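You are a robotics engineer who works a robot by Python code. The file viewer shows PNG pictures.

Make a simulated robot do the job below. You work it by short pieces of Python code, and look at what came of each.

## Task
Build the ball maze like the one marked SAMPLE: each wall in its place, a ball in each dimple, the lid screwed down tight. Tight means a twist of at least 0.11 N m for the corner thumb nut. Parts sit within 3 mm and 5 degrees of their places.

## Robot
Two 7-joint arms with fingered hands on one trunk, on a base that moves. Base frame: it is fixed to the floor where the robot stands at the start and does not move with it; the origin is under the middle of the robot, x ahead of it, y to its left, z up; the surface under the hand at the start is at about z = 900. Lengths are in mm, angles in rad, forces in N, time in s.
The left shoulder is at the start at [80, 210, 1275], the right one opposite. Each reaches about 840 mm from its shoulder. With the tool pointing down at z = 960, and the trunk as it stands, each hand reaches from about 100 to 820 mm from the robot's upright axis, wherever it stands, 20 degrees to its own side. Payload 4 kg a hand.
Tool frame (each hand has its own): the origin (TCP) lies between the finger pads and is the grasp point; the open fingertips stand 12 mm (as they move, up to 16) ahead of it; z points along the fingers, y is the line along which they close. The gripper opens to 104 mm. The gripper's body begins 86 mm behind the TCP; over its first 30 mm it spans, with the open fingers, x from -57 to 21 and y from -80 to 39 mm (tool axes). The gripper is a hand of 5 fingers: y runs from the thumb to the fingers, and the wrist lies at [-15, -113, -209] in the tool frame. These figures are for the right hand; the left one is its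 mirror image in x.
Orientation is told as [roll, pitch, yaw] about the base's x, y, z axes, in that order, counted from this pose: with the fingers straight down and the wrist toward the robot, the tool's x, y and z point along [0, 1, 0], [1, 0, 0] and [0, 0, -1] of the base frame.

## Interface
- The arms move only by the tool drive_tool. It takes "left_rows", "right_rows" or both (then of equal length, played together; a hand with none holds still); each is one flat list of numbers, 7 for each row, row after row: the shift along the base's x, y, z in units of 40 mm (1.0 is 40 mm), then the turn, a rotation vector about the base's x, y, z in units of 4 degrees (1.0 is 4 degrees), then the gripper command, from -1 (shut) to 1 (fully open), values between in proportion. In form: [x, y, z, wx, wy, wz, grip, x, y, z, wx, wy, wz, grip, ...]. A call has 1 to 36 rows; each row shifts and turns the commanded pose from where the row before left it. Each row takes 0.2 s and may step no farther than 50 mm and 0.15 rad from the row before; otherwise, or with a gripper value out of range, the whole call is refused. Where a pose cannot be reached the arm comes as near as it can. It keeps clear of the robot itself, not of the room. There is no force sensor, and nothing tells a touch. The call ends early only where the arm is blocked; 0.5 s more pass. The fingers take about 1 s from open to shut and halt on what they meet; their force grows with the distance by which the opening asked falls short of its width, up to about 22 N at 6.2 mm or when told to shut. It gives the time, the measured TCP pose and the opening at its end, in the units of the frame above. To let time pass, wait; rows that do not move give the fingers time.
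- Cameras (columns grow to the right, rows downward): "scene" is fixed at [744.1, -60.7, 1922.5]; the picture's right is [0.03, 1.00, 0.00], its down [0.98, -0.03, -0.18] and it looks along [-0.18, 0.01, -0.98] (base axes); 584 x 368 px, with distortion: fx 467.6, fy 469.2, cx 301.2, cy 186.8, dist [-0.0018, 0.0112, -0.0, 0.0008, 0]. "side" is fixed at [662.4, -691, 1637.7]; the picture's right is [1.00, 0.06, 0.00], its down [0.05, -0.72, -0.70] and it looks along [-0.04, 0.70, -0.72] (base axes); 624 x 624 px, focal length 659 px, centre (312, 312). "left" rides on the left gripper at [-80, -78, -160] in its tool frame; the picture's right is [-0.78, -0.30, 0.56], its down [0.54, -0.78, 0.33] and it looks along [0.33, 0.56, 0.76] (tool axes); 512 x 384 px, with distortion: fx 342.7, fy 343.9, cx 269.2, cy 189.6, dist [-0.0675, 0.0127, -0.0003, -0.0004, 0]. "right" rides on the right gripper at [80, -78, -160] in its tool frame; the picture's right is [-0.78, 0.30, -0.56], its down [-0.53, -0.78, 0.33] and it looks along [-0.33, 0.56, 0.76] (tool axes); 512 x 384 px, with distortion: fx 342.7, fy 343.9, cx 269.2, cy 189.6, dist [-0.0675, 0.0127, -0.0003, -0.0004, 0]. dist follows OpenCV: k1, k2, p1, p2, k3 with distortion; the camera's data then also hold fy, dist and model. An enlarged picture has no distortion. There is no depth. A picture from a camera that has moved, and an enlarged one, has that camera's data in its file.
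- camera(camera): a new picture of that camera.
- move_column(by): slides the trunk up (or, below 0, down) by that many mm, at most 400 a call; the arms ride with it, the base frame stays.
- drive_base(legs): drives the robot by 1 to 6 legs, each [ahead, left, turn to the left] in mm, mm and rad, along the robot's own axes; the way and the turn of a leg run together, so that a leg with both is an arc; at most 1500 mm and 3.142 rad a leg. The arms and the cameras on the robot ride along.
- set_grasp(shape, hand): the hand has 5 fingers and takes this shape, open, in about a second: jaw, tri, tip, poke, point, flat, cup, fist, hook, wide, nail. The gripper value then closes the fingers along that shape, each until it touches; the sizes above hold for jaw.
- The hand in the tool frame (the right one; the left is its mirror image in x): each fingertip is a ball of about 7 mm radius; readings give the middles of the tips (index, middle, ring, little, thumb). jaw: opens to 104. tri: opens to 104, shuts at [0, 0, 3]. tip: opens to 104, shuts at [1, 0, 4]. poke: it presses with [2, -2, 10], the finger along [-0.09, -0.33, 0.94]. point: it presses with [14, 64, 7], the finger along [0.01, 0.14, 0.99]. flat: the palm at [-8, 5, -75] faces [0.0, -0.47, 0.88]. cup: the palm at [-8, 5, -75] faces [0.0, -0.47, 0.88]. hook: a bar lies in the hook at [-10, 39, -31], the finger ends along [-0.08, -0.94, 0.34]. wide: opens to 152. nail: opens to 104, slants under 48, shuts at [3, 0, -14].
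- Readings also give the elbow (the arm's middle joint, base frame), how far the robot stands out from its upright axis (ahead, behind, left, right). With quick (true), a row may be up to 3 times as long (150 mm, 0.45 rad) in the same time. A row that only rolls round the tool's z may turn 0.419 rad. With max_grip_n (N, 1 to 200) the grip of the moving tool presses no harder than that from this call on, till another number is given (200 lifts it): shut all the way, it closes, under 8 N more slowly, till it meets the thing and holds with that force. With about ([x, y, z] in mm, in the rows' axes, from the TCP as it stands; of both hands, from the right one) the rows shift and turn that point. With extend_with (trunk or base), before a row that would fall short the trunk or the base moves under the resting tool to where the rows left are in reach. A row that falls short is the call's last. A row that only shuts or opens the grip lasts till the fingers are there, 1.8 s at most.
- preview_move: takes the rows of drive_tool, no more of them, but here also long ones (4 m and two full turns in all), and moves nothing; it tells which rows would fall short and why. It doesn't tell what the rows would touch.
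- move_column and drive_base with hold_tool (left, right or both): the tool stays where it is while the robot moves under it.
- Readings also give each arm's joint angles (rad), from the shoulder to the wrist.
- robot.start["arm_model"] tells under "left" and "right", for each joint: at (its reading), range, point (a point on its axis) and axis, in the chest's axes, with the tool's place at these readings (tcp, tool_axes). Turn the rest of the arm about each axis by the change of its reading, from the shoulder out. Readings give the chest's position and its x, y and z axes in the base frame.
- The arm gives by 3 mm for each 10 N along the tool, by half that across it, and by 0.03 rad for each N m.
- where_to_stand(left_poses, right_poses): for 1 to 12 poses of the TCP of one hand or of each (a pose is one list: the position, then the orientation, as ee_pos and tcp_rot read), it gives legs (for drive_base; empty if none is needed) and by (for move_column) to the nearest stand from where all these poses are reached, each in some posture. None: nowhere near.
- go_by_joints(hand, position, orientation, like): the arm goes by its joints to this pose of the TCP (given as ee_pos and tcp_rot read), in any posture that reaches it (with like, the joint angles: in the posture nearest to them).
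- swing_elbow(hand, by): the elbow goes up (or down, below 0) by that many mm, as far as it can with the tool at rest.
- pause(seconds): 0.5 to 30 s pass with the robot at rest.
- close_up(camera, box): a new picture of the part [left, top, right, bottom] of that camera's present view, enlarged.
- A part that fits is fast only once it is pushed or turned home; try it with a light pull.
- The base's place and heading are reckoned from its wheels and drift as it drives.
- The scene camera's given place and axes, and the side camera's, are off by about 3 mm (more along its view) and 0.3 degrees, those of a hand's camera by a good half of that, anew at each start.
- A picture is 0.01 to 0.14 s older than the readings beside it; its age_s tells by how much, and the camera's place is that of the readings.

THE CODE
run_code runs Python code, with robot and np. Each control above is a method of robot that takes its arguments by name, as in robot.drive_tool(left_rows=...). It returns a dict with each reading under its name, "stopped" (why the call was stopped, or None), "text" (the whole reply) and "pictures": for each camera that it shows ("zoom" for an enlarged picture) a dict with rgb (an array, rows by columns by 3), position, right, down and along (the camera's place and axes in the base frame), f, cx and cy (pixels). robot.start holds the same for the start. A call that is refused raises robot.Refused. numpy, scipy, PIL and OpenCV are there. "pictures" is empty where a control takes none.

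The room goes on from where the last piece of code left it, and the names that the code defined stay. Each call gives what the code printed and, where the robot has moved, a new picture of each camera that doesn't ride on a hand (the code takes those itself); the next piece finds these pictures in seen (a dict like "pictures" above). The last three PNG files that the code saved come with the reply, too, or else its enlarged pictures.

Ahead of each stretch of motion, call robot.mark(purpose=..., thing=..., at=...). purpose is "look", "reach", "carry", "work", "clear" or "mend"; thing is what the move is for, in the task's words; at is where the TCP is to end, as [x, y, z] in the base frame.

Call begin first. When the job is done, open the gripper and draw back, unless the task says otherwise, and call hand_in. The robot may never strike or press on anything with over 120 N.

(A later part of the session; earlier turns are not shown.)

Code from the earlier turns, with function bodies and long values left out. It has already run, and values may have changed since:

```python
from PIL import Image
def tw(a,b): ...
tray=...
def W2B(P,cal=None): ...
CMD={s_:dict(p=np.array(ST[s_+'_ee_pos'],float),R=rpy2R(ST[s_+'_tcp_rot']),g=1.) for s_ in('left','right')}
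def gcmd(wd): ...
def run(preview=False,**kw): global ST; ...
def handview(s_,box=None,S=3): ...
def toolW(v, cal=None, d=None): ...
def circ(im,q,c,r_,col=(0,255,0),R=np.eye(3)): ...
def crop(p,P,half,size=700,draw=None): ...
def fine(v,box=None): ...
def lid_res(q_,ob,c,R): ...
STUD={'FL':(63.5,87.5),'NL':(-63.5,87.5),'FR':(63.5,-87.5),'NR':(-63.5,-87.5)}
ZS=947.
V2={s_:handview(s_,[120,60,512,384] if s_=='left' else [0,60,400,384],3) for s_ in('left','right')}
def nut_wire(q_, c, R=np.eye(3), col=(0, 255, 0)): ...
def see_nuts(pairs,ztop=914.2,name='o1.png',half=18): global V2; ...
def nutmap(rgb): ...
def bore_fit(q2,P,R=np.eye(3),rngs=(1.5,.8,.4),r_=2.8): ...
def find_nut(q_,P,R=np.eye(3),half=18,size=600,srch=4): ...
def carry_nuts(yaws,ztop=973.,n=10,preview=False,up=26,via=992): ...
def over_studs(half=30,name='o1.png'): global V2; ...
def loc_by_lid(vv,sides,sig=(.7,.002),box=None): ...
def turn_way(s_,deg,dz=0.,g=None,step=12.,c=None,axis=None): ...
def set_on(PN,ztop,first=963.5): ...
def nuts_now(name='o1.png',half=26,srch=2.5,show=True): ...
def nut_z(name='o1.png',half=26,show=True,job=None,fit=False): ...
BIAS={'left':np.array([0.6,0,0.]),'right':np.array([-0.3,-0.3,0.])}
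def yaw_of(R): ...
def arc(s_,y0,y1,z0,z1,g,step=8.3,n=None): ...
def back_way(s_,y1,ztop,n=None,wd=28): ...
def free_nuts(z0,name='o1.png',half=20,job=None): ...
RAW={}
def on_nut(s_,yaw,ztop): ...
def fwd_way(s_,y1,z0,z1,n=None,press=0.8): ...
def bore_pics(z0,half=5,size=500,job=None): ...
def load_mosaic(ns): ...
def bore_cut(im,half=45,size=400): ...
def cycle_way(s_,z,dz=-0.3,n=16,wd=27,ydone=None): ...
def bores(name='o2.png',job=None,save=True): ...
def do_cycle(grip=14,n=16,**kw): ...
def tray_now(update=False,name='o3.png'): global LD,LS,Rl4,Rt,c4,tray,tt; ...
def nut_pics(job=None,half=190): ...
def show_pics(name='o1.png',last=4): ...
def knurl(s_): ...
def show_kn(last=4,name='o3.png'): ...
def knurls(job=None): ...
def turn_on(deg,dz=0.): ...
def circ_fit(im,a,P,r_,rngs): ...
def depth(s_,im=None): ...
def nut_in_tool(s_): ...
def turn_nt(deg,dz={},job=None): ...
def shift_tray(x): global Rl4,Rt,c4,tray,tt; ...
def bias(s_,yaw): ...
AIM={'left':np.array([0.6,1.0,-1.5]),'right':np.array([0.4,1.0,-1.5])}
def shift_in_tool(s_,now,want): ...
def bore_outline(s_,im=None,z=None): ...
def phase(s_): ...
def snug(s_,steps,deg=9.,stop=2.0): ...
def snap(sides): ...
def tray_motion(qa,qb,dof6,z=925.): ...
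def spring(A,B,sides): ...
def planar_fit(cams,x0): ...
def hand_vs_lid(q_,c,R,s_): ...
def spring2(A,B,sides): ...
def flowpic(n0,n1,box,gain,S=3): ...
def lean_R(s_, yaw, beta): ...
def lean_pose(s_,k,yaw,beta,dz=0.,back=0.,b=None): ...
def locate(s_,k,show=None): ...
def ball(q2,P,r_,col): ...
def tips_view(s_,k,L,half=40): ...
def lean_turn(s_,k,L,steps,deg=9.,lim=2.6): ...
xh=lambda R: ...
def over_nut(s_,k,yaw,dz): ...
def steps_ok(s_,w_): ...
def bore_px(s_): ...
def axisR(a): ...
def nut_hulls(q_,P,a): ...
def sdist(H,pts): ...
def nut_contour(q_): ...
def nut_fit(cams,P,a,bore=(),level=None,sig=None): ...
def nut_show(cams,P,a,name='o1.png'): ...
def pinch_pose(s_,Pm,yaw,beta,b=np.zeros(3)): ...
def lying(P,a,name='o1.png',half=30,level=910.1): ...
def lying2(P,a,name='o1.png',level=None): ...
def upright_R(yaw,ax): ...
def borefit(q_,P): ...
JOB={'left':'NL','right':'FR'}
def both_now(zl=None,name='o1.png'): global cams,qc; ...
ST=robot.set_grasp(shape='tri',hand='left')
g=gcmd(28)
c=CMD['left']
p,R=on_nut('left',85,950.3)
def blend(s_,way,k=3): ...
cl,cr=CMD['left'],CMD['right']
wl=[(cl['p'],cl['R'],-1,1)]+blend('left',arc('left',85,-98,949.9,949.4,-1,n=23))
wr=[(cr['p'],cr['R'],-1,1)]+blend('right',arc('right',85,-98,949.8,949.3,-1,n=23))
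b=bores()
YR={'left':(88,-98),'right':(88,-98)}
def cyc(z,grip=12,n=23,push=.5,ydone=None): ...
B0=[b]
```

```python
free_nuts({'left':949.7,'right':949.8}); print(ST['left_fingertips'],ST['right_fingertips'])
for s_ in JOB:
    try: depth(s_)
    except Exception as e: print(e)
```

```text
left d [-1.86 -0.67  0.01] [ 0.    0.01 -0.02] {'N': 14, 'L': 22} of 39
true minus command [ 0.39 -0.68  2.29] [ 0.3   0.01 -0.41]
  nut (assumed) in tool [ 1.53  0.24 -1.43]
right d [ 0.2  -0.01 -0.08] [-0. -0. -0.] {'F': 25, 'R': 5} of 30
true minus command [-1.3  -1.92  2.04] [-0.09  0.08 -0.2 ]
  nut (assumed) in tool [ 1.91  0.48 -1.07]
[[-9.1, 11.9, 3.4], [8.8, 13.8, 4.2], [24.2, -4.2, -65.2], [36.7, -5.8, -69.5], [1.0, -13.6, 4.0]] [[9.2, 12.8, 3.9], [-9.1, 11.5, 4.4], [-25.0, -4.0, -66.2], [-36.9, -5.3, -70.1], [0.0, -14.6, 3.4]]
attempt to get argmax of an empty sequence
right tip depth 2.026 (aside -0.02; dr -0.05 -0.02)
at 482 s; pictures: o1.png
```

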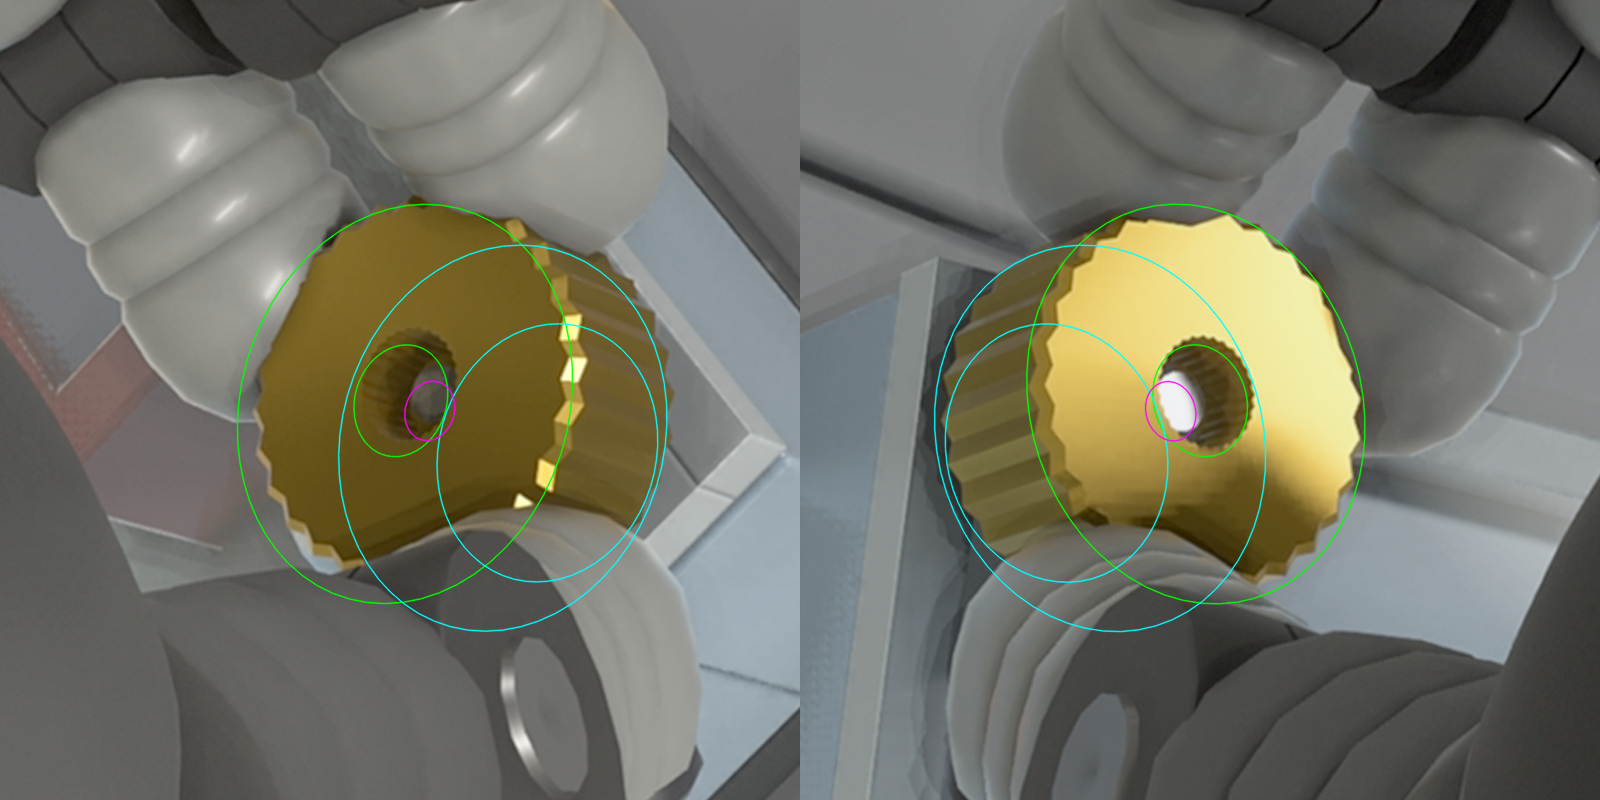

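```python
BIAS['left']=np.array([2.0,-0.3,2.3]); BIAS['right']=np.array([-0.9,-1.3,2.3])
cyc({'left':949.7,'right':949.7},push=.3)
print(ST['left_fingertips'],ST['right_fingertips'])
B0.append(bores(save=False))
if ST['left_grip_width']>7 and ST['right_grip_width']>7:
    cyc({'left':949.3,'right':949.3},push=.3); B0.append(bores(save=False))
Image.fromarray(np.vstack([B0[-2][:400],B0[-1]])).save('o1.png')
for s_ in JOB:
    try: depth(s_)
    except Exception as e: print(e)
```

```text
left t 487.8 pos [ 614.5 -206.2  949.5] rot [-0.06 -0.29 87.72] err [ 2.33 -0.34  2.55] [ 0.24 -0.11 -0.29] w 24.9 tips [-8.2, 21.5, 3.8] [0.0, -21.9, 2.7] elbow [317.2, -201.3, 1116.7] q [-1.16  1.05  0.95  0.92 -1.42 -1.89  1.84] chest [153.1, -174.7, 1275.8]  
right t 487.8 pos [ 764.1 -362.4  949.1] rot [ 0.52 -0.34 88.29] err [-0.81  0.12  2.09] [0.31 0.46 0.29] w 27.7 tips [9.1, 22.1, 3.9] [0.4, -21.7, 3.1] elbow [473.5, -482.4, 1127.9] q [ 0.34  1.13 -0.61  0.57  1.19 -1.6  -1.54] chest [153.1, -174.7, 1275.8]  
left t 494.0 pos [ 614.7 -203.8  949.3] rot [  0.     0.17 -98.38] err [1.76 0.12 3.07] [ 0.12 -0.07 -0.38] w 11.0 tips [-8.2, 12.8, 3.9] [-0.2, -14.5, 2.8] elbow [364.1, -104.7, 1048.2] q [-0.75  0.76  0.74  1.32  0.17 -1.92 -1.5 ] chest [152.9, -174.2, 1275.9]  
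right t 494.0 pos [ 762.4 -360.7  949. ] rot [  0.11   0.17 -97.98] err [-0.13 -0.8   2.7 ] [ 0.11 -0.18  0.02] w 9.2 tips [10.3, 13.1, 5.3] [0.1, -13.1, 2.2] elbow [483.4, -358.1, 1113.8] q [-0.14  1.07 -0.38  0.62 -0.27 -1.93  1.93] chest [152.9, -174.2, 1275.9]  
[[-8.2, 12.8, 3.9], [8.7, 11.8, 4.3], [25.3, -5.2, -65.2], [36.1, -7.0, -70.2], [-0.2, -14.5, 2.8]] [[10.3, 13.1, 5.3], [-9.4, 12.6, 3.9], [-25.2, -4.1, -66.3], [-37.1, -6.6, -70.7], [0.1, -13.1, 2.2]]
left t 500.4 pos [ 613.5 -204.7  949.5] rot [ 0.06  0.   87.66] err [1.33 1.16 2.95] [-0.04  0.02 -0.34] w 28.1 tips [-9.2, 20.5, 4.3] [-0.4, -22.4, 3.0] elbow [319.1, -200.8, 1118.3] q [-1.16  1.05  0.96  0.92 -1.42 -1.88  1.84] chest [152.4, -174.5, 1276.6]  
right t 500.4 pos [ 764.7 -363.8  948.5] rot [ 0.23 -0.4  88.12] err [-0.21 -1.28  1.89] [0.36 0.17 0.11] w 27.4 tips [8.5, 19.3, 4.2] [-0.4, -21.9, 2.7] elbow [474.8, -481.5, 1131.9] q [ 0.34  1.13 -0.62  0.57  1.2  -1.59 -1.54] chest [152.4, -174.5, 1276.6]  
left t 506.6 pos [ 614.6 -204.5  947.7] rot [ -0.29   0.11 -98.43] err [ 1.66 -0.58  1.87] [ 0.11  0.23 -0.44] w 11.9 tips [-8.7, 12.0, 4.4] [1.8, -13.5, 3.1] elbow [362.6, -109.2, 1049.0] q [-0.74  0.76  0.74  1.32  0.17 -1.92 -1.49] chest [151.6, -174.2, 1275.7]  
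right t 506.6 pos [ 760.2 -361.7  948.2] rot [ -0.06   0.06 -98.03] err [-2.33 -1.8   2.3 ] [ 0.02  0.01 -0.04] w 10.5 tips [8.9, 14.7, 4.6] [0.6, -14.4, 3.6] elbow [482.0, -355.4, 1118.2] q [-0.13  1.08 -0.42  0.61 -0.23 -1.93  1.94] chest [151.6, -174.2, 1275.7]  
left tip depth 1.723 (aside 0.01; dr 0.02 0.04)
right tip depth 1.754 (aside 0.02; dr 0.03 0.06)
at 507 s; pictures: scene, side, o1.png
```

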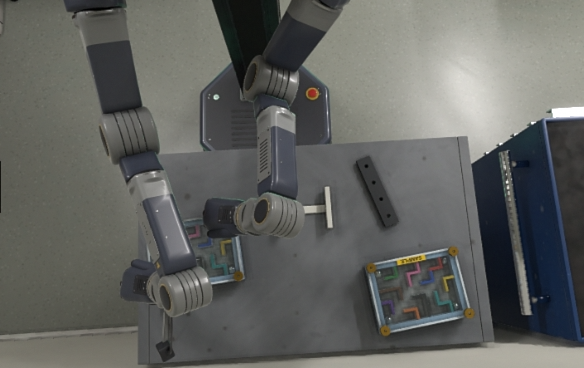

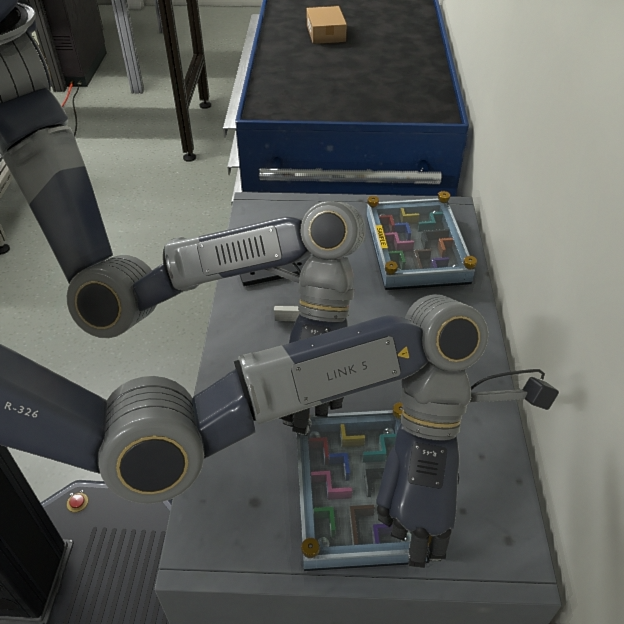

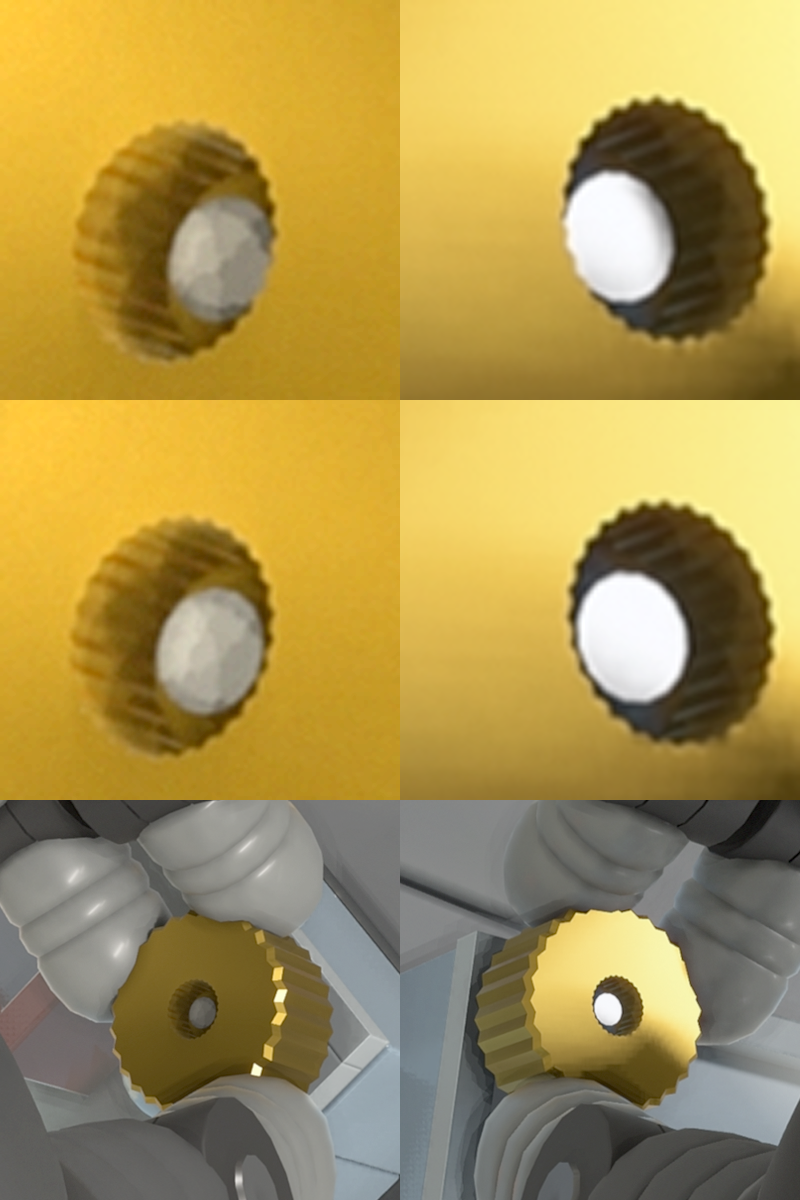

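```python
cyc({'left':948.6,'right':948.7},push=.3)
print(ST['left_fingertips'],ST['right_fingertips'])
B0.append(bores(save=False)); Image.fromarray(B0[-1]).save('o1.png')
for s_ in JOB: phase(s_); nut_in_tool(s_)
```

```text
left t 513.4 pos [ 614.5 -205.3  948. ] rot [-0.06 -0.11 87.43] err [2.33 0.56 2.15] [ 0.07 -0.1  -0.57] w 26.4 tips [-9.2, 20.2, 4.1] [1.3, -21.5, 4.0] elbow [310.7, -204.6, 1117.4] q [-1.17  1.06  0.99  0.92 -1.45 -1.87  1.84] chest [152.6, -173.2, 1274.4]  
right t 513.4 pos [ 764.2 -364.3  949.7] rot [ 0.52 -0.06 88.18] err [-0.71 -1.78  3.69] [0.03 0.47 0.17] w 28.1 tips [9.2, 20.8, 3.9] [-0.6, -22.2, 2.4] elbow [474.6, -483.7, 1130.8] q [ 0.34  1.13 -0.64  0.57  1.22 -1.59 -1.53] chest [152.6, -173.2, 1274.4]  
left t 519.6 pos [ 614.2 -204.2  948.1] rot [  0.06   0.11 -98.72] err [ 1.26 -0.28  2.97] [ 0.06 -0.11 -0.73] w 10.1 tips [-10.1, 12.4, 4.6] [-0.2, -13.6, 2.5] elbow [361.7, -107.2, 1046.5] q [-0.75  0.76  0.74  1.32  0.17 -1.92 -1.5 ] chest [152.9, -174.0, 1274.5]  
right t 519.6 pos [ 761.2 -361.3  947.7] rot [ -0.11   0.23 -97.98] err [-1.33 -1.4   2.4 ] [0.2  0.04 0.02] w 12.0 tips [9.5, 13.3, 4.3] [-0.2, -13.8, 1.5] elbow [485.6, -359.7, 1117.4] q [-0.12  1.08 -0.43  0.62 -0.22 -1.93  1.94] chest [152.9, -174.0, 1274.5]  
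[[-10.1, 12.4, 4.6], [9.3, 12.0, 3.9], [24.9, -3.9, -64.0], [36.8, -5.1, -70.2], [-0.2, -13.6, 2.5]] [[9.5, 13.3, 4.3], [-8.5, 11.6, 4.4], [-24.7, -3.0, -65.6], [-36.9, -6.3, -70.8], [-0.2, -13.8, 1.5]]
left: nut at 12.74, hand yaw -98.7, nut in hand 8.60, tips [[-10.1, 12.4], [9.3, 12.0], [-0.2, -13.6]] ; left tip depth 1.311 (aside 0.01; dr 0.01 0.02)
left nut in tool [-0.43  1.01 -1.1 ]
right: nut at 11.59, hand yaw -98.0, nut in hand 6.71, tips [[9.5, 13.3], [-8.5, 11.6], [-0.2, -13.8]] ; right tip depth 1.351 (aside 0.01; dr 0.02 0.03)
right nut in tool [ 1.67  1.16 -1.23]
at 520 s; pictures: scene, side, o1.png
```

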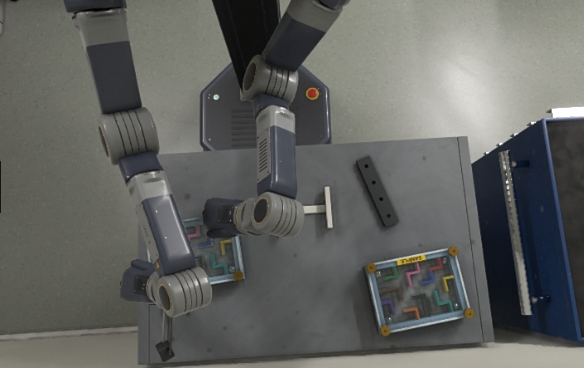

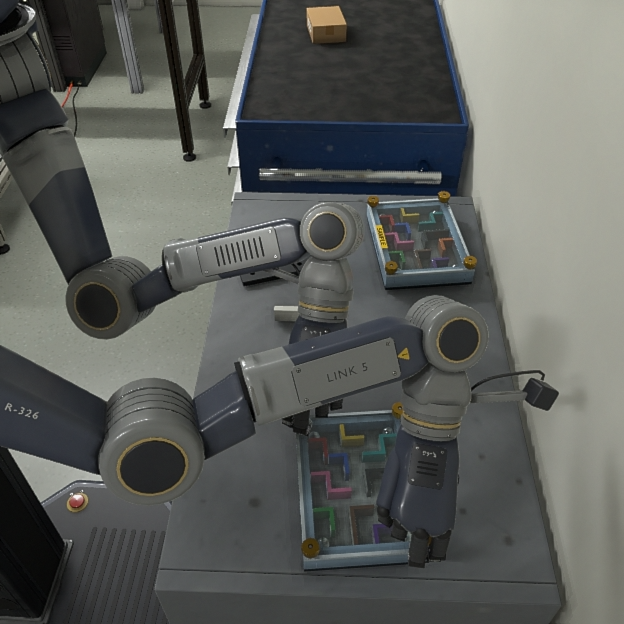

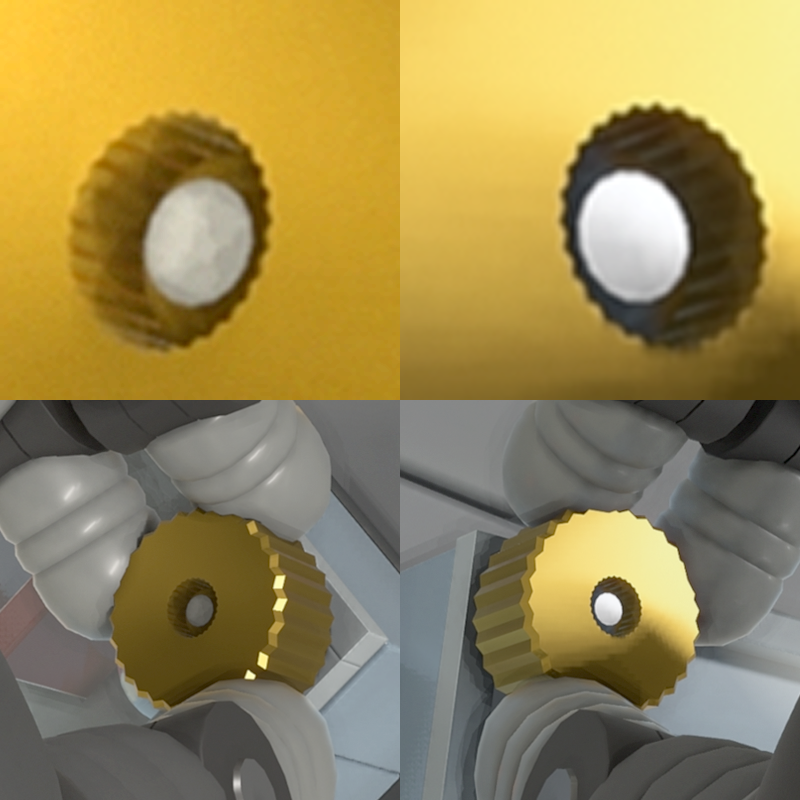

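```python
cyc({'left':948.1,'right':948.3},push=.2)
print(ST['left_fingertips'],ST['right_fingertips'])
B0.append(bores(save=False)); Image.fromarray(B0[-1]).save('o1.png')
for s_ in JOB: phase(s_); nut_in_tool(s_)
```

```text
left t 526.3 pos [ 615.5 -205.9  947.3] rot [ 0.   -0.23 87.55] err [ 3.33 -0.04  1.95] [ 0.18 -0.05 -0.46] w 28.8 tips [-9.8, 21.1, 4.2] [0.1, -21.0, 3.5] elbow [311.5, -206.5, 1119.3] q [-1.17  1.07  1.01  0.92 -1.46 -1.86  1.84] chest [152.4, -174.3, 1276.8]  
right t 526.3 pos [ 765.6 -362.7  949. ] rot [ 0.23 -0.34 87.95] err [ 0.69 -0.18  3.39] [ 0.3   0.18 -0.06] w 27.6 tips [8.8, 20.8, 3.9] [-0.4, -21.4, 2.8] elbow [473.8, -483.2, 1130.2] q [ 0.35  1.13 -0.65  0.57  1.23 -1.58 -1.53] chest [152.4, -174.3, 1276.8]  
left t 533.0 pos [ 615.4 -203.3  947.9] rot [ -0.29   0.46 -98.32] err [2.46 0.62 3.17] [ 0.45  0.18 -0.33] w 13.0 tips [-9.1, 10.1, 4.4] [0.9, -14.5, 2.2] elbow [364.9, -106.1, 1050.4] q [-0.75  0.77  0.75  1.32  0.16 -1.92 -1.5 ] chest [152.4, -173.4, 1274.9]  
right t 533.0 pos [ 761.7 -360.8  949. ] rot [ -0.06   0.17 -98.03] err [-0.83 -0.9   4.  ] [ 0.13 -0.01 -0.04] w 8.5 tips [9.8, 12.0, 4.9] [0.6, -13.5, 3.4] elbow [487.1, -358.6, 1117.6] q [-0.12  1.08 -0.43  0.61 -0.22 -1.93  1.94] chest [152.4, -173.4, 1274.9]  
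[[-9.1, 10.1, 4.4], [9.5, 12.4, 3.5], [25.7, -3.8, -65.8], [37.1, -5.7, -69.2], [0.9, -14.5, 2.2]] [[9.8, 12.0, 4.9], [-9.1, 10.3, 3.1], [-24.9, -3.8, -65.6], [-37.5, -4.8, -69.3], [0.6, -13.5, 3.4]]
left: nut at 1.54, hand yaw -98.3, nut in hand 9.86, tips [[-9.1, 10.1], [9.5, 12.4], [0.9, -14.5]] ; left tip depth 0.871 (aside 0.01; dr 0.02 0.03)
left nut in tool [ 2.03 -0.05 -0.94]
right: nut at 10.52, hand yaw -98.0, nut in hand 5.70, tips [[9.8, 12.0], [-9.1, 10.3], [0.6, -13.5]] ; right tip depth 0.949 (aside 0.00; dr 0.01 0.01)
right nut in tool [ 1.72  0.76 -0.47]
at 533 s; pictures: scene, side, o1.png
```

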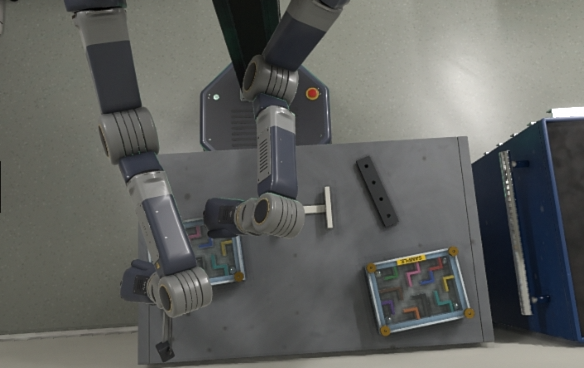

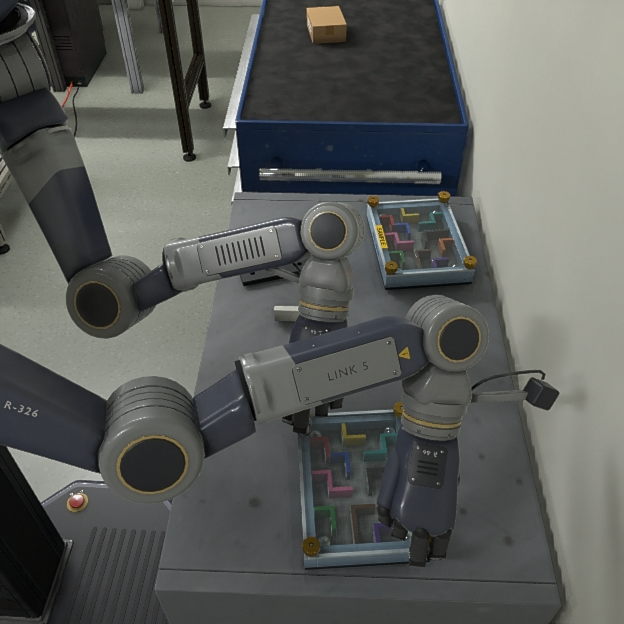

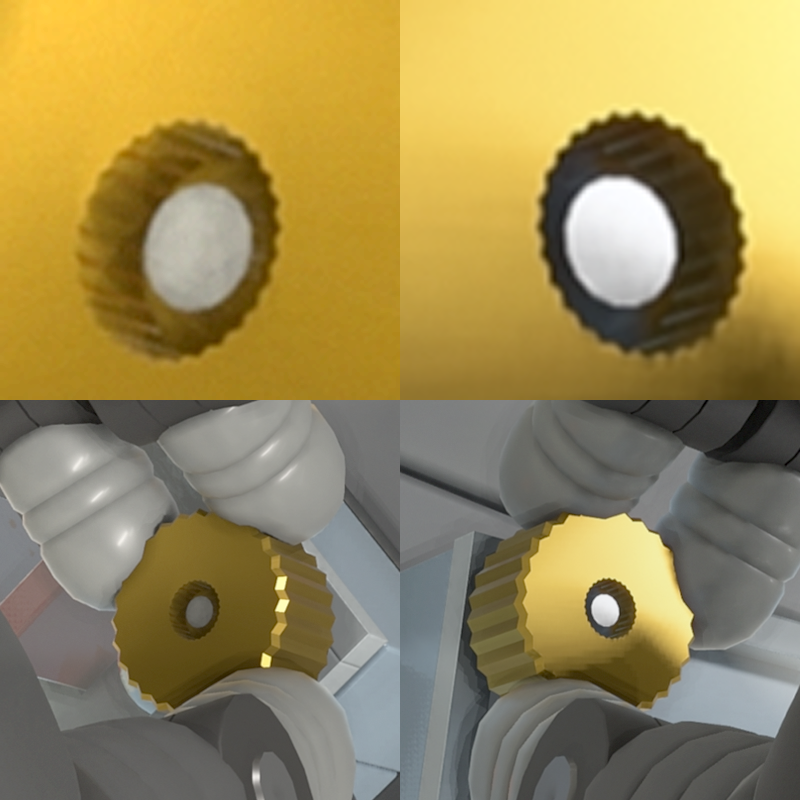

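```python
BIAS['left']=np.array([2.3,0.,2.3]); BIAS['right']=np.array([-0.5,-1.0,2.6])
AIM={'left':np.array([0.,1.2,-1.5]),'right':np.array([0.,1.2,-1.5])}
ways={}; n=19
for s_ in JOB:
    c=CMD[s_]; off=c['p']-on_nut(s_,-98,947.9)[0]; w=[(c['p'],c['R'],gcmd(27),1)]
    for i in range(1,n+1):
        z=947.9+16.5*min(1,i/6); p,R=on_nut(s_,-98+150*i/n,z); w.append((p+off*max(0,1-i/3),R,gcmd(27+(3-27)*np.clip((i-8)/6,0,1)),1))
    ways[s_]=w
robot.mark(purpose='work',thing='thumb nuts',at=w[-1][0].round(1).tolist()); run(**ways)
print(ST['left_fingertips'],ST['right_fingertips'])
free_nuts({'left':947.9,'right':947.9},half=26)
```

```text
left t 539.0 pos [ 613.7 -206.7  965.8] rot [ 0.11  0.11 51.51] err [ 2.23 -0.57  4.15] [-0.07  0.12 -0.5 ] w 3.6 tips [-7.9, 8.8, 3.8] [0.6, -9.0, 3.5] elbow [262.7, -185.2, 1077.4] q [-1.35  0.89  0.94  1.31 -1.33 -1.64  1.18] chest [151.6, -174.3, 1274.5]  
right t 539.0 pos [ 762.2 -364.3  963.9] rot [ 0.34 -0.06 51.8 ] err [-0.33 -1.77  2.79] [ 0.21  0.19 -0.21] w 2.6 tips [9.3, 7.9, 3.5] [-0.4, -10.3, 3.2] elbow [423.1, -505.8, 1079.4] q [ 0.5   0.9  -0.67  1.1   0.99 -1.38 -0.78] chest [151.6, -174.3, 1274.5]  
[[-7.9, 8.8, 3.8], [9.2, 8.1, 3.2], [24.0, -7.3, -55.9], [36.6, -7.2, -61.4], [0.6, -9.0, 3.5]] [[9.3, 7.9, 3.5], [-9.3, 8.0, 3.6], [-25.0, -7.3, -55.3], [-35.8, -7.2, -62.2], [-0.4, -10.3, 3.2]]
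left d [-1.53 -1.85  0.77] [-0.02 -0.06  0.11] {'F': 22, 'N': 37, 'L': 37} of 99
true minus command [ 0.86 -3.07  4.23] [-0.08  0.03 -0.41]
  nut (assumed) in tool [ 0.79  4.53 16.92]
right d [-1.08  0.74 -0.42] [-0.09 -0.    0.2 ] {'F': 42, 'R': 2} of 50
true minus command [-1.19 -0.59  1.97] [ 0.06  0.23 -0.02]
  nut (assumed) in tool [-0.85  1.33 14.37]
at 539 s; pictures: scene, side, o1.png
```

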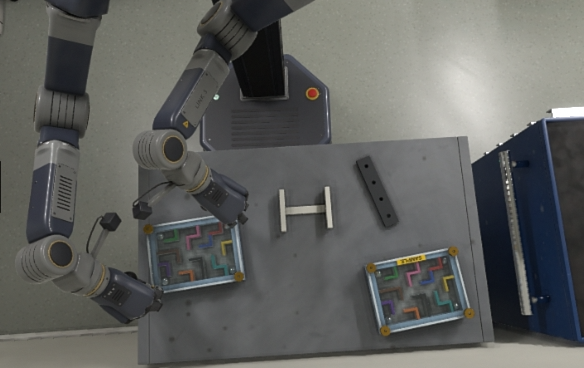

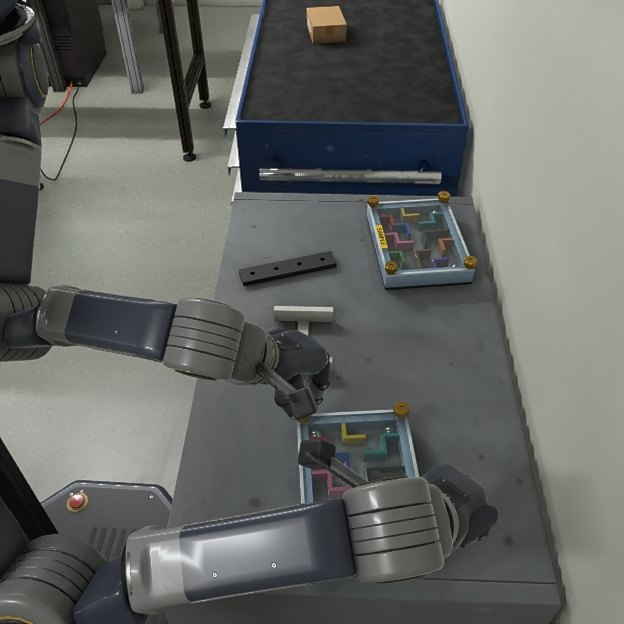

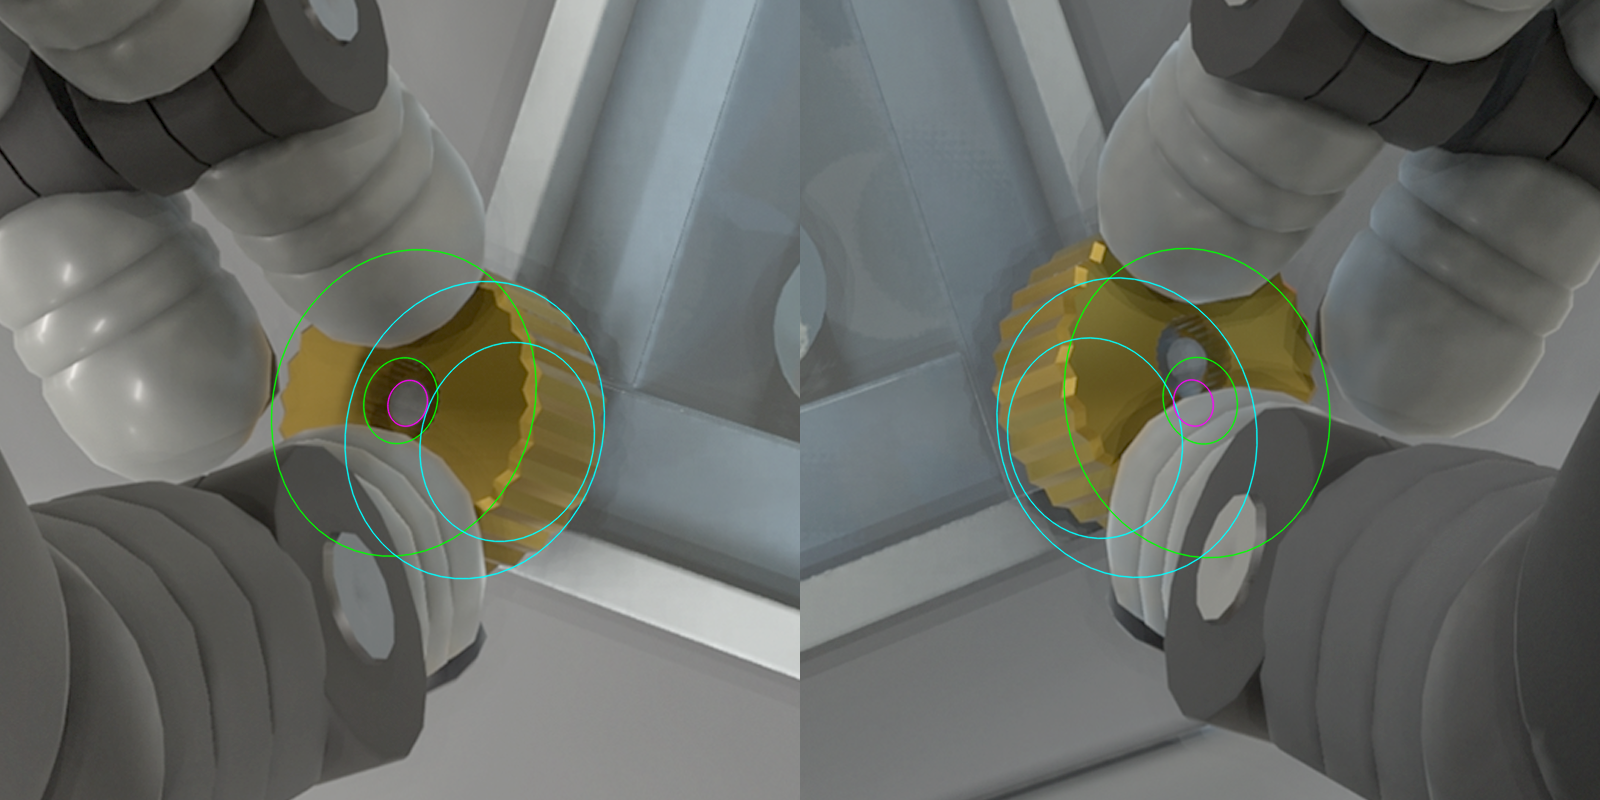

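```python
print(tray, np.degrees(tray[2]))
tray_now(update=True); print(tray, np.degrees(tray[2])); tray_now(update=True); print(tray, np.degrees(tray[2]))
free_nuts({'left':947.9,'right':947.9},half=26)
```

```text
[ 690.6  -283.78    0.13  912.16] 7.309102535587899
tray moved [1.1  1.91] -0.19 deg [159, 105] [164, 109]
[ 691.7  -281.87    0.12  912.16] 7.12029732815803
tray moved [-0. -0.] -0.00 deg [159, 105] [163, 109]
[ 691.7  -281.87    0.12  912.16] 7.120027707879206
left d [-0.21  0.14  0.93] [ 0.   -0.02 -0.02] {'F': 22, 'N': 37, 'L': 37} of 98
true minus command [ 2.18 -1.09  4.38] [-0.06  0.07 -0.53]
  nut (assumed) in tool [ 0.86  4.69 17.08]
right d [-0.06 -0.5  -0.05] [-0.06 -0.01  0.06] {'F': 43, 'R': 38} of 83
true minus command [-0.17 -1.84  2.34] [ 0.09  0.23 -0.16]
  nut (assumed) in tool [ 1.09  3.5  14.74]
at 539 s; pictures: o3.png, o1.png
```

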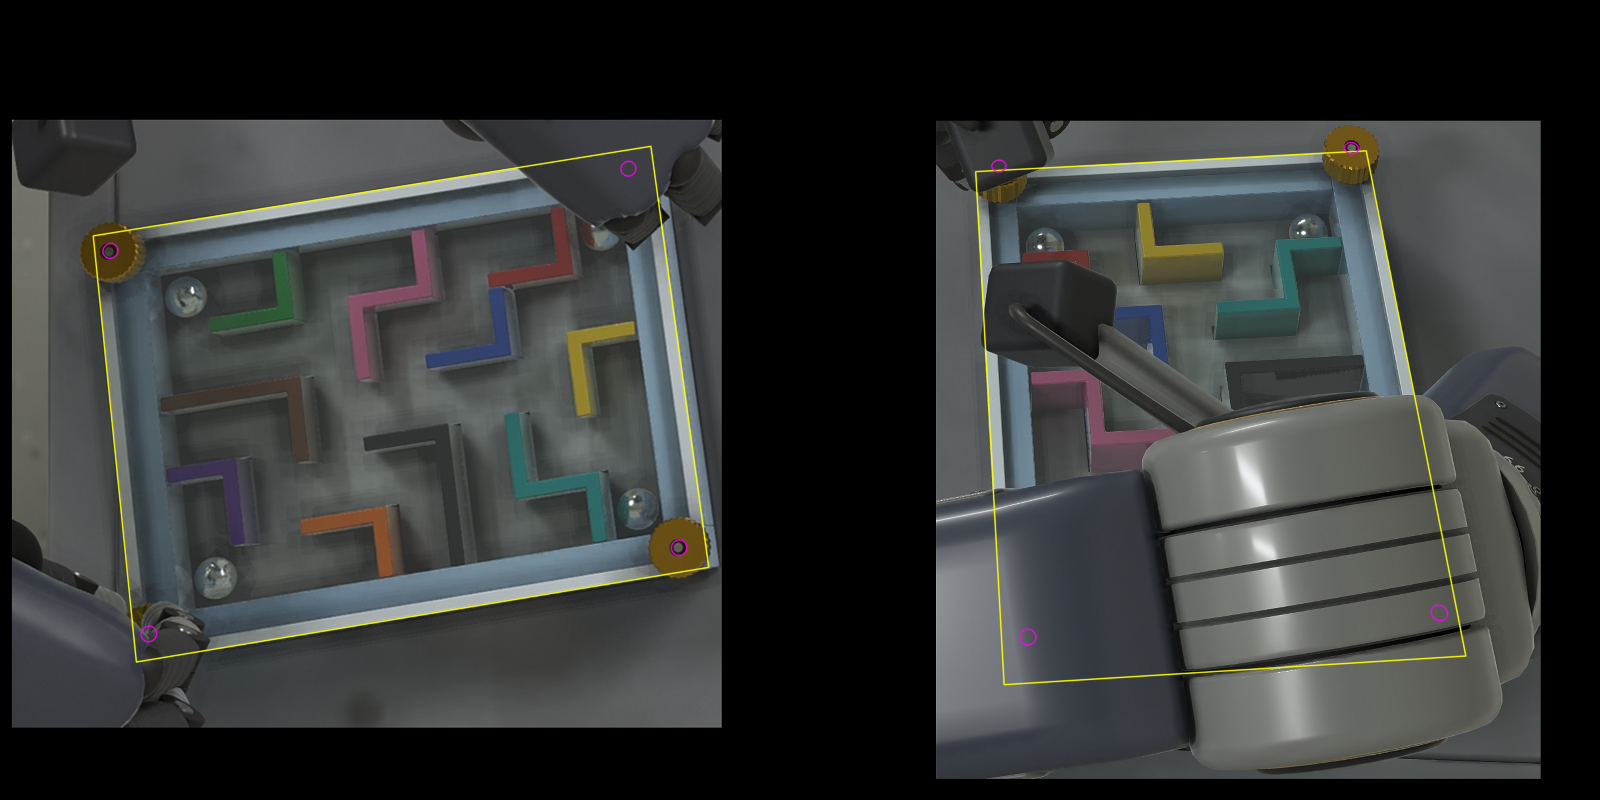

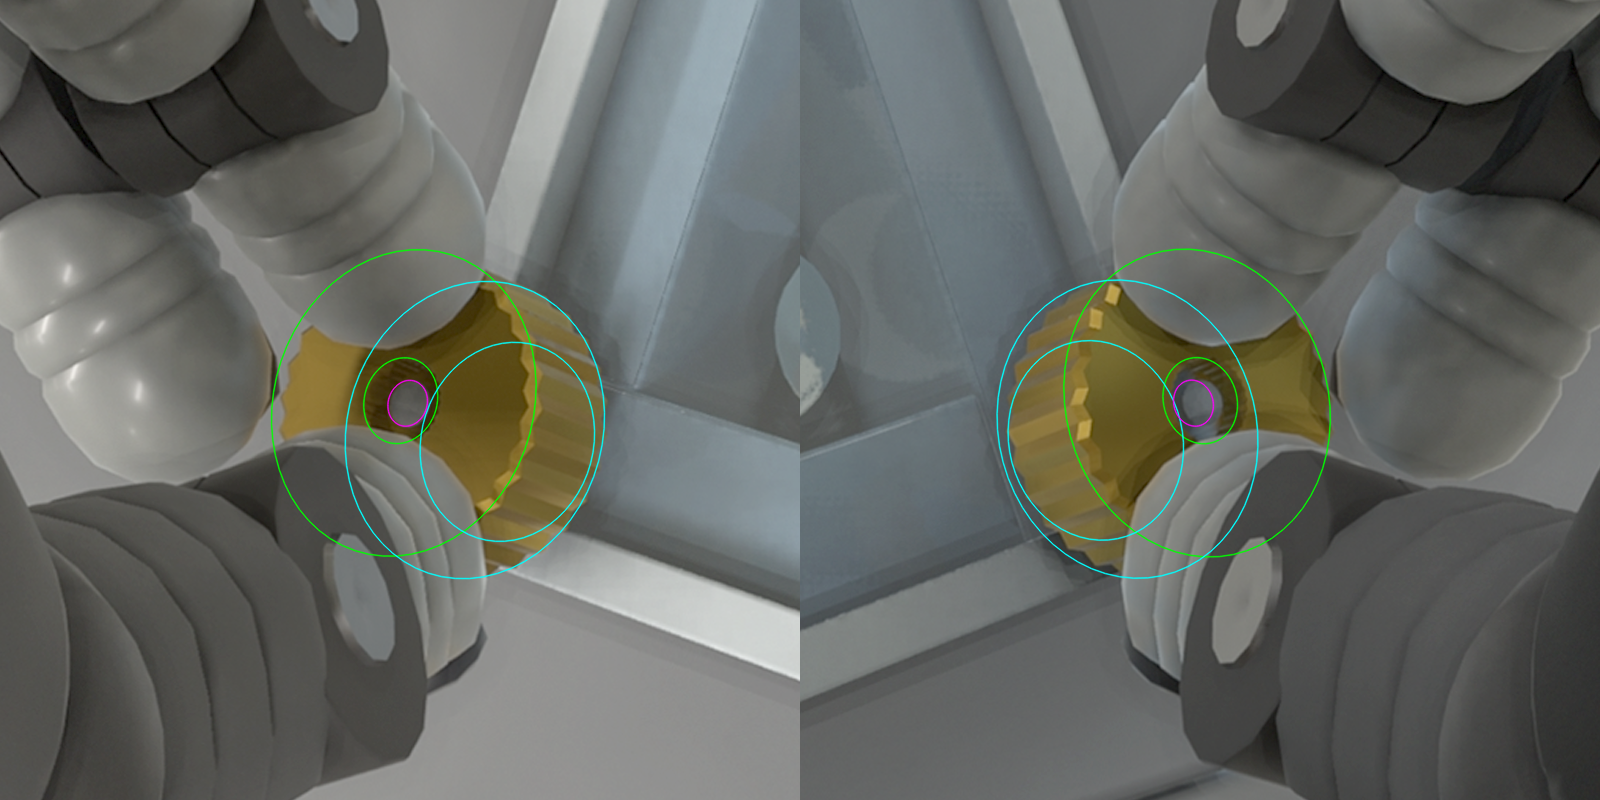

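```python
def top_meas(s_,k=None,show=True,half=22,z=None):
    k=k or JOB[s_]; vv=handview(s_,[150,60,512,384] if s_=='left' else [0,60,380,384],3); loc_by_lid(vv,'FNLR',sig=(1.2,.003)); Rv,tv=toolW(vv); V2[s_]=vv
    qf=fine(vv,[225,190,345,310] if s_=='left' else [190,190,310,310]); S=np.r_[tw(*STUD[k]),947.85]; r=Rv.T@(S-tv); T=np.array(ST[s_+'_fingertips'])[[0,1,4]]
    print('  %s %s: nut top in tool'%(s_,k),r.round(2),'tips about the nut: r',np.hypot(*(T[:,:2]-r[:2]).T).round(1),'h',(r[2]-T[:,2]).round(1),'| true-cmd',(W2B(tv)-CMD[s_]['p']).round(1),'yaw %.1f'%yaw_of(Rv))
    q2=crop(qf,S,half,800); q2['rgb']=(255*(q2['rgb']/255.)**.65).astype(np.uint8); RAW[s_]=dict(q2,rgb=q2['rgb'].copy()); nut_wire(q2,S); circ(q2['rgb'],q2,np.r_[S[:2],ZS],1.5,(255,0,255))
    return dict(r=r,Rv=Rv,tv=tv,q=q2,qf=qf,S=S,T=T)
ways={}; g=gcmd(0.8)
for s_,r in(('left',np.array([.86,4.69,17.08])),('right',np.array([.6,3.4,14.74]))):
    c=CMD[s_]; p=c['p']+c['R']@(r-[0,1.8,11.]); ways[s_]=[(np.r_[p[:2],(p[2]+c['p'][2])/2],c['R'],g,1),(p,c['R'],g,1),(p,c['R'],g,1)]
robot.mark(purpose='reach',thing='thumb nuts',at=p.round(1).tolist()); run(**ways)
TM={s_:top_meas(s_) for s_ in JOB}; Image.fromarray(np.hstack([TM[s_]['q']['rgb'] for s_ in JOB])).save('o1.png')
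print(ST['left_fingertips'],ST['right_fingertips'])
```

```text
left t 540.1 pos [ 614.3 -203.6  959.7] rot [ 0.11  0.11 51.51] err [ 1.73 -0.28  4.13] [-0.07  0.12 -0.5 ] w 0.0 tips [-9.0, 2.1, 3.3] [0.2, -2.7, 2.1] elbow [261.6, -183.9, 1073.9] q [-1.35  0.88  0.95  1.32 -1.32 -1.63  1.19] chest [151.3, -174.2, 1274.5]  
right t 540.1 pos [ 762.3 -363.3  960.5] rot [ 0.34 -0.06 51.8 ] err [-0.74 -2.4   3.13] [ 0.21  0.19 -0.21] w 0.0 tips [8.9, 2.3, 3.6] [0.3, -2.9, 2.7] elbow [419.2, -502.2, 1077.7] q [ 0.5   0.9  -0.67  1.1   0.98 -1.38 -0.78] chest [151.3, -174.2, 1274.5]  
left d [ 0.49 -0.07  1.05] [ 0.01 -0.05 -0.05] {'F': 11, 'N': 38, 'L': 37} of 87
  left NL: nut top in tool [-0.54  1.45 11.51] tips about the nut: r [ 8.5 10.3  4.2] h [8.2 7.8 9.4] | true-cmd [ 2.  -0.5  4.8] yaw 51.5
right d [ 0.09 -0.22  0.05] [-0.08 -0.01  0.06] {'F': 43, 'R': 39} of 84
  right FR: nut top in tool [ 0.53  1.86 11.03] tips about the nut: r [8.4 9.2 4.8] h [7.4 8.6 8.3] | true-cmd [-0.1 -1.8  2.3] yaw 51.8
[[-9.0, 2.1, 3.3], [9.4, 4.0, 3.7], [24.8, -6.6, -60.4], [35.7, -7.5, -65.6], [0.2, -2.7, 2.1]] [[8.9, 2.3, 3.6], [-8.6, 2.7, 2.4], [-25.2, -7.0, -59.5], [-35.6, -7.1, -65.9], [0.3, -2.9, 2.7]]
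at 540 s; pictures: scene, side, o1.png
```

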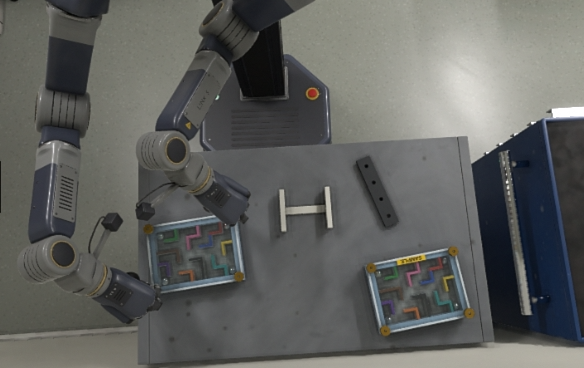

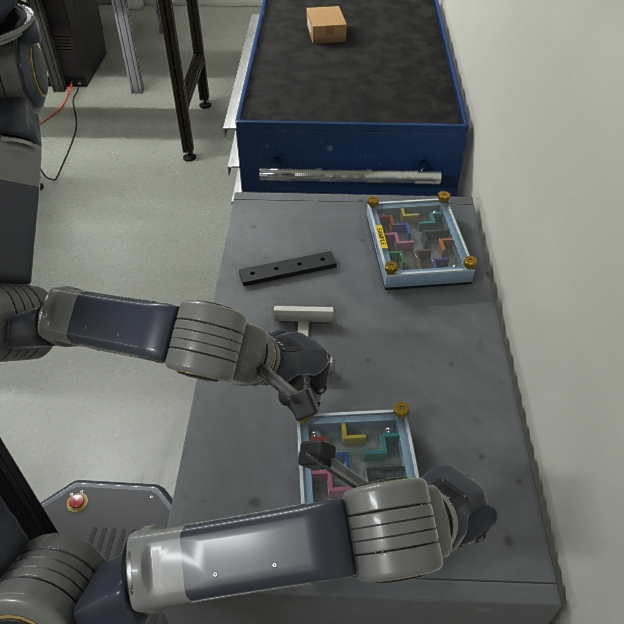

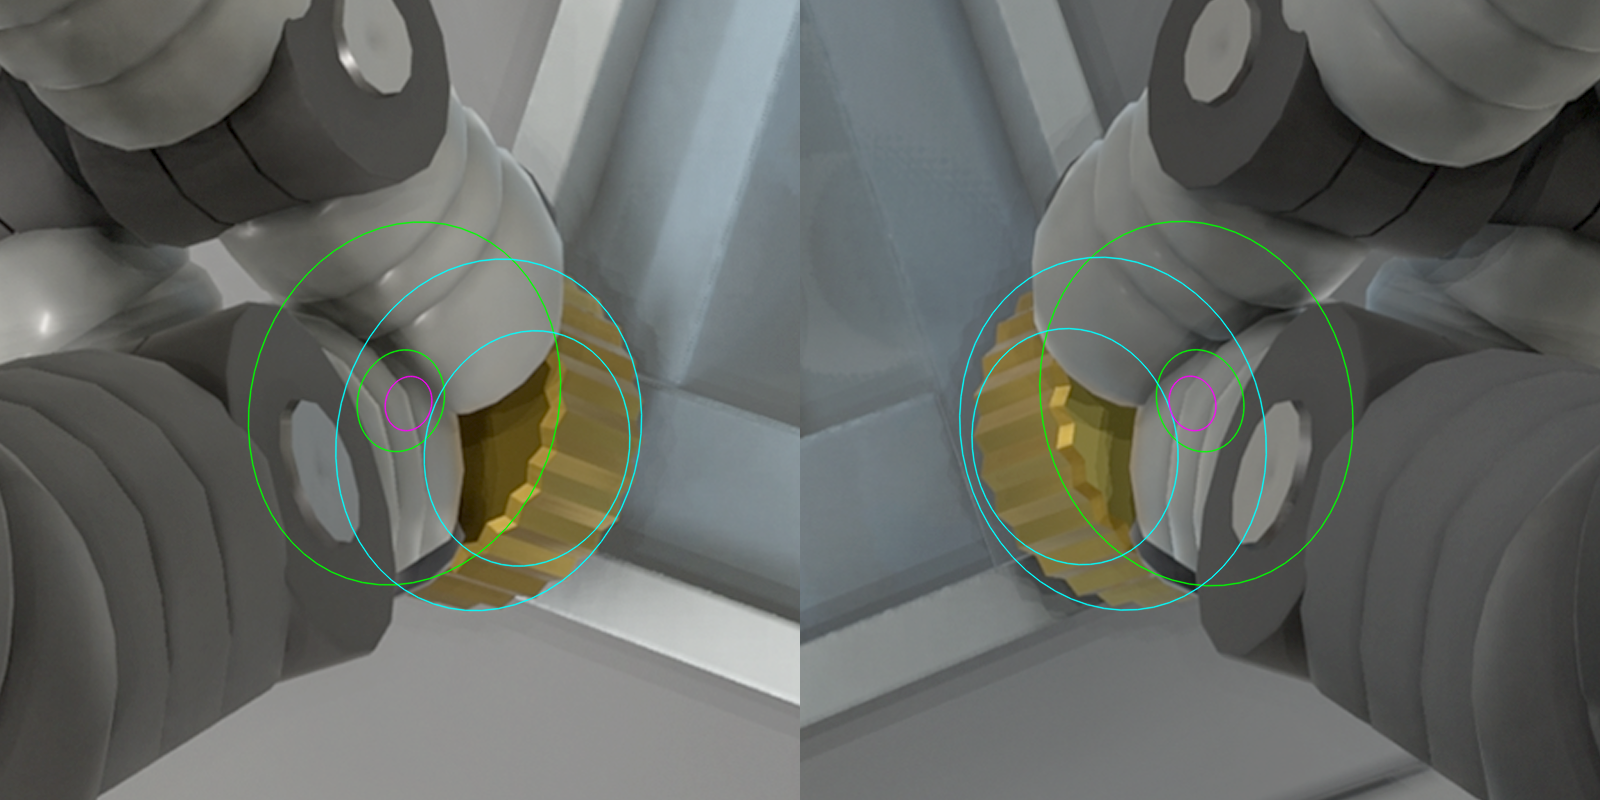

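```python
ways={}; g=gcmd(3.)
for s_ in JOB:
    c=CMD[s_]; r=TM[s_]['r']; p=c['p']+c['R']@(np.r_[r[:2]-[0,1.5],0]); p2=p+c['R']@[0,0,r[2]-9.8+2.5]
    ways[s_]=[(c['p'],c['R'],gcmd(8),1),(p,c['R'],g,1),(p,c['R'],g,1),(p2,c['R'],g,2),(p2,c['R'],g,1)]
robot.mark(purpose='work',thing='thumb nuts',at=p2.round(1).tolist()); run(**ways)
def tops(job=None):
    global TM
    for s_ in (job or JOB): TM[s_]=top_meas(s_); print('    tips',TM[s_]['T'].tolist())
    Image.fromarray(np.hstack([TM[s_]['q']['rgb'] for s_ in (job or JOB)])).save('o1.png')
tops()
```

```text
left t 542.6 pos [ 615.8 -203.1  958.2] rot [-0.23 -0.06 51.62] err [2.84 0.59 6.84] [-0.14 -0.26 -0.38] w 3.1 tips [-8.2, 9.0, 4.3] [0.3, -6.3, 1.2] elbow [263.9, -186.8, 1072.8] q [-1.34  0.88  0.94  1.31 -1.32 -1.62  1.19] chest [149.7, -173.6, 1274.4]  
right t 542.6 pos [ 763.  -362.   957.7] rot [ 0.11 -0.06 51.8 ] err [ 0.16 -1.72  4.05] [ 0.07  0.01 -0.21] w 4.0 tips [8.4, 9.4, 3.9] [-0.2, -10.0, 3.8] elbow [423.0, -500.5, 1073.5] q [ 0.5   0.9  -0.67  1.09  0.98 -1.37 -0.78] chest [149.7, -173.6, 1274.4]  
left d [ 0.58 -0.26  0.87] [ 0.01 -0.01 -0.07] {'F': 20, 'N': 38, 'L': 36} of 96
  left NL: nut top in tool [ 0.8  -0.14 10.85] tips about the nut: r [12.8 12.1  6.2] h [6.6 7.4 9.7] | true-cmd [3.6 0.3 8.4] yaw 51.5
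    tips [[-8.2, 9.0, 4.3], [9.2, 8.6, 3.5], [0.3, -6.3, 1.2]]
right d [0.59 0.2  0.36] [-0.03 -0.01 -0.01] {'F': 42, 'R': 38} of 82
  right FR: nut top in tool [0.19 0.39 9.95] tips about the nut: r [12.2 11.7 10.4] h [6.1 6.5 6.2] | true-cmd [ 0.7 -1.1  5. ] yaw 51.8
    tips [[8.4, 9.4, 3.9], [-9.6, 6.7, 3.5], [-0.2, -10.0, 3.8]]
at 543 s; pictures: scene, side, o1.png
```

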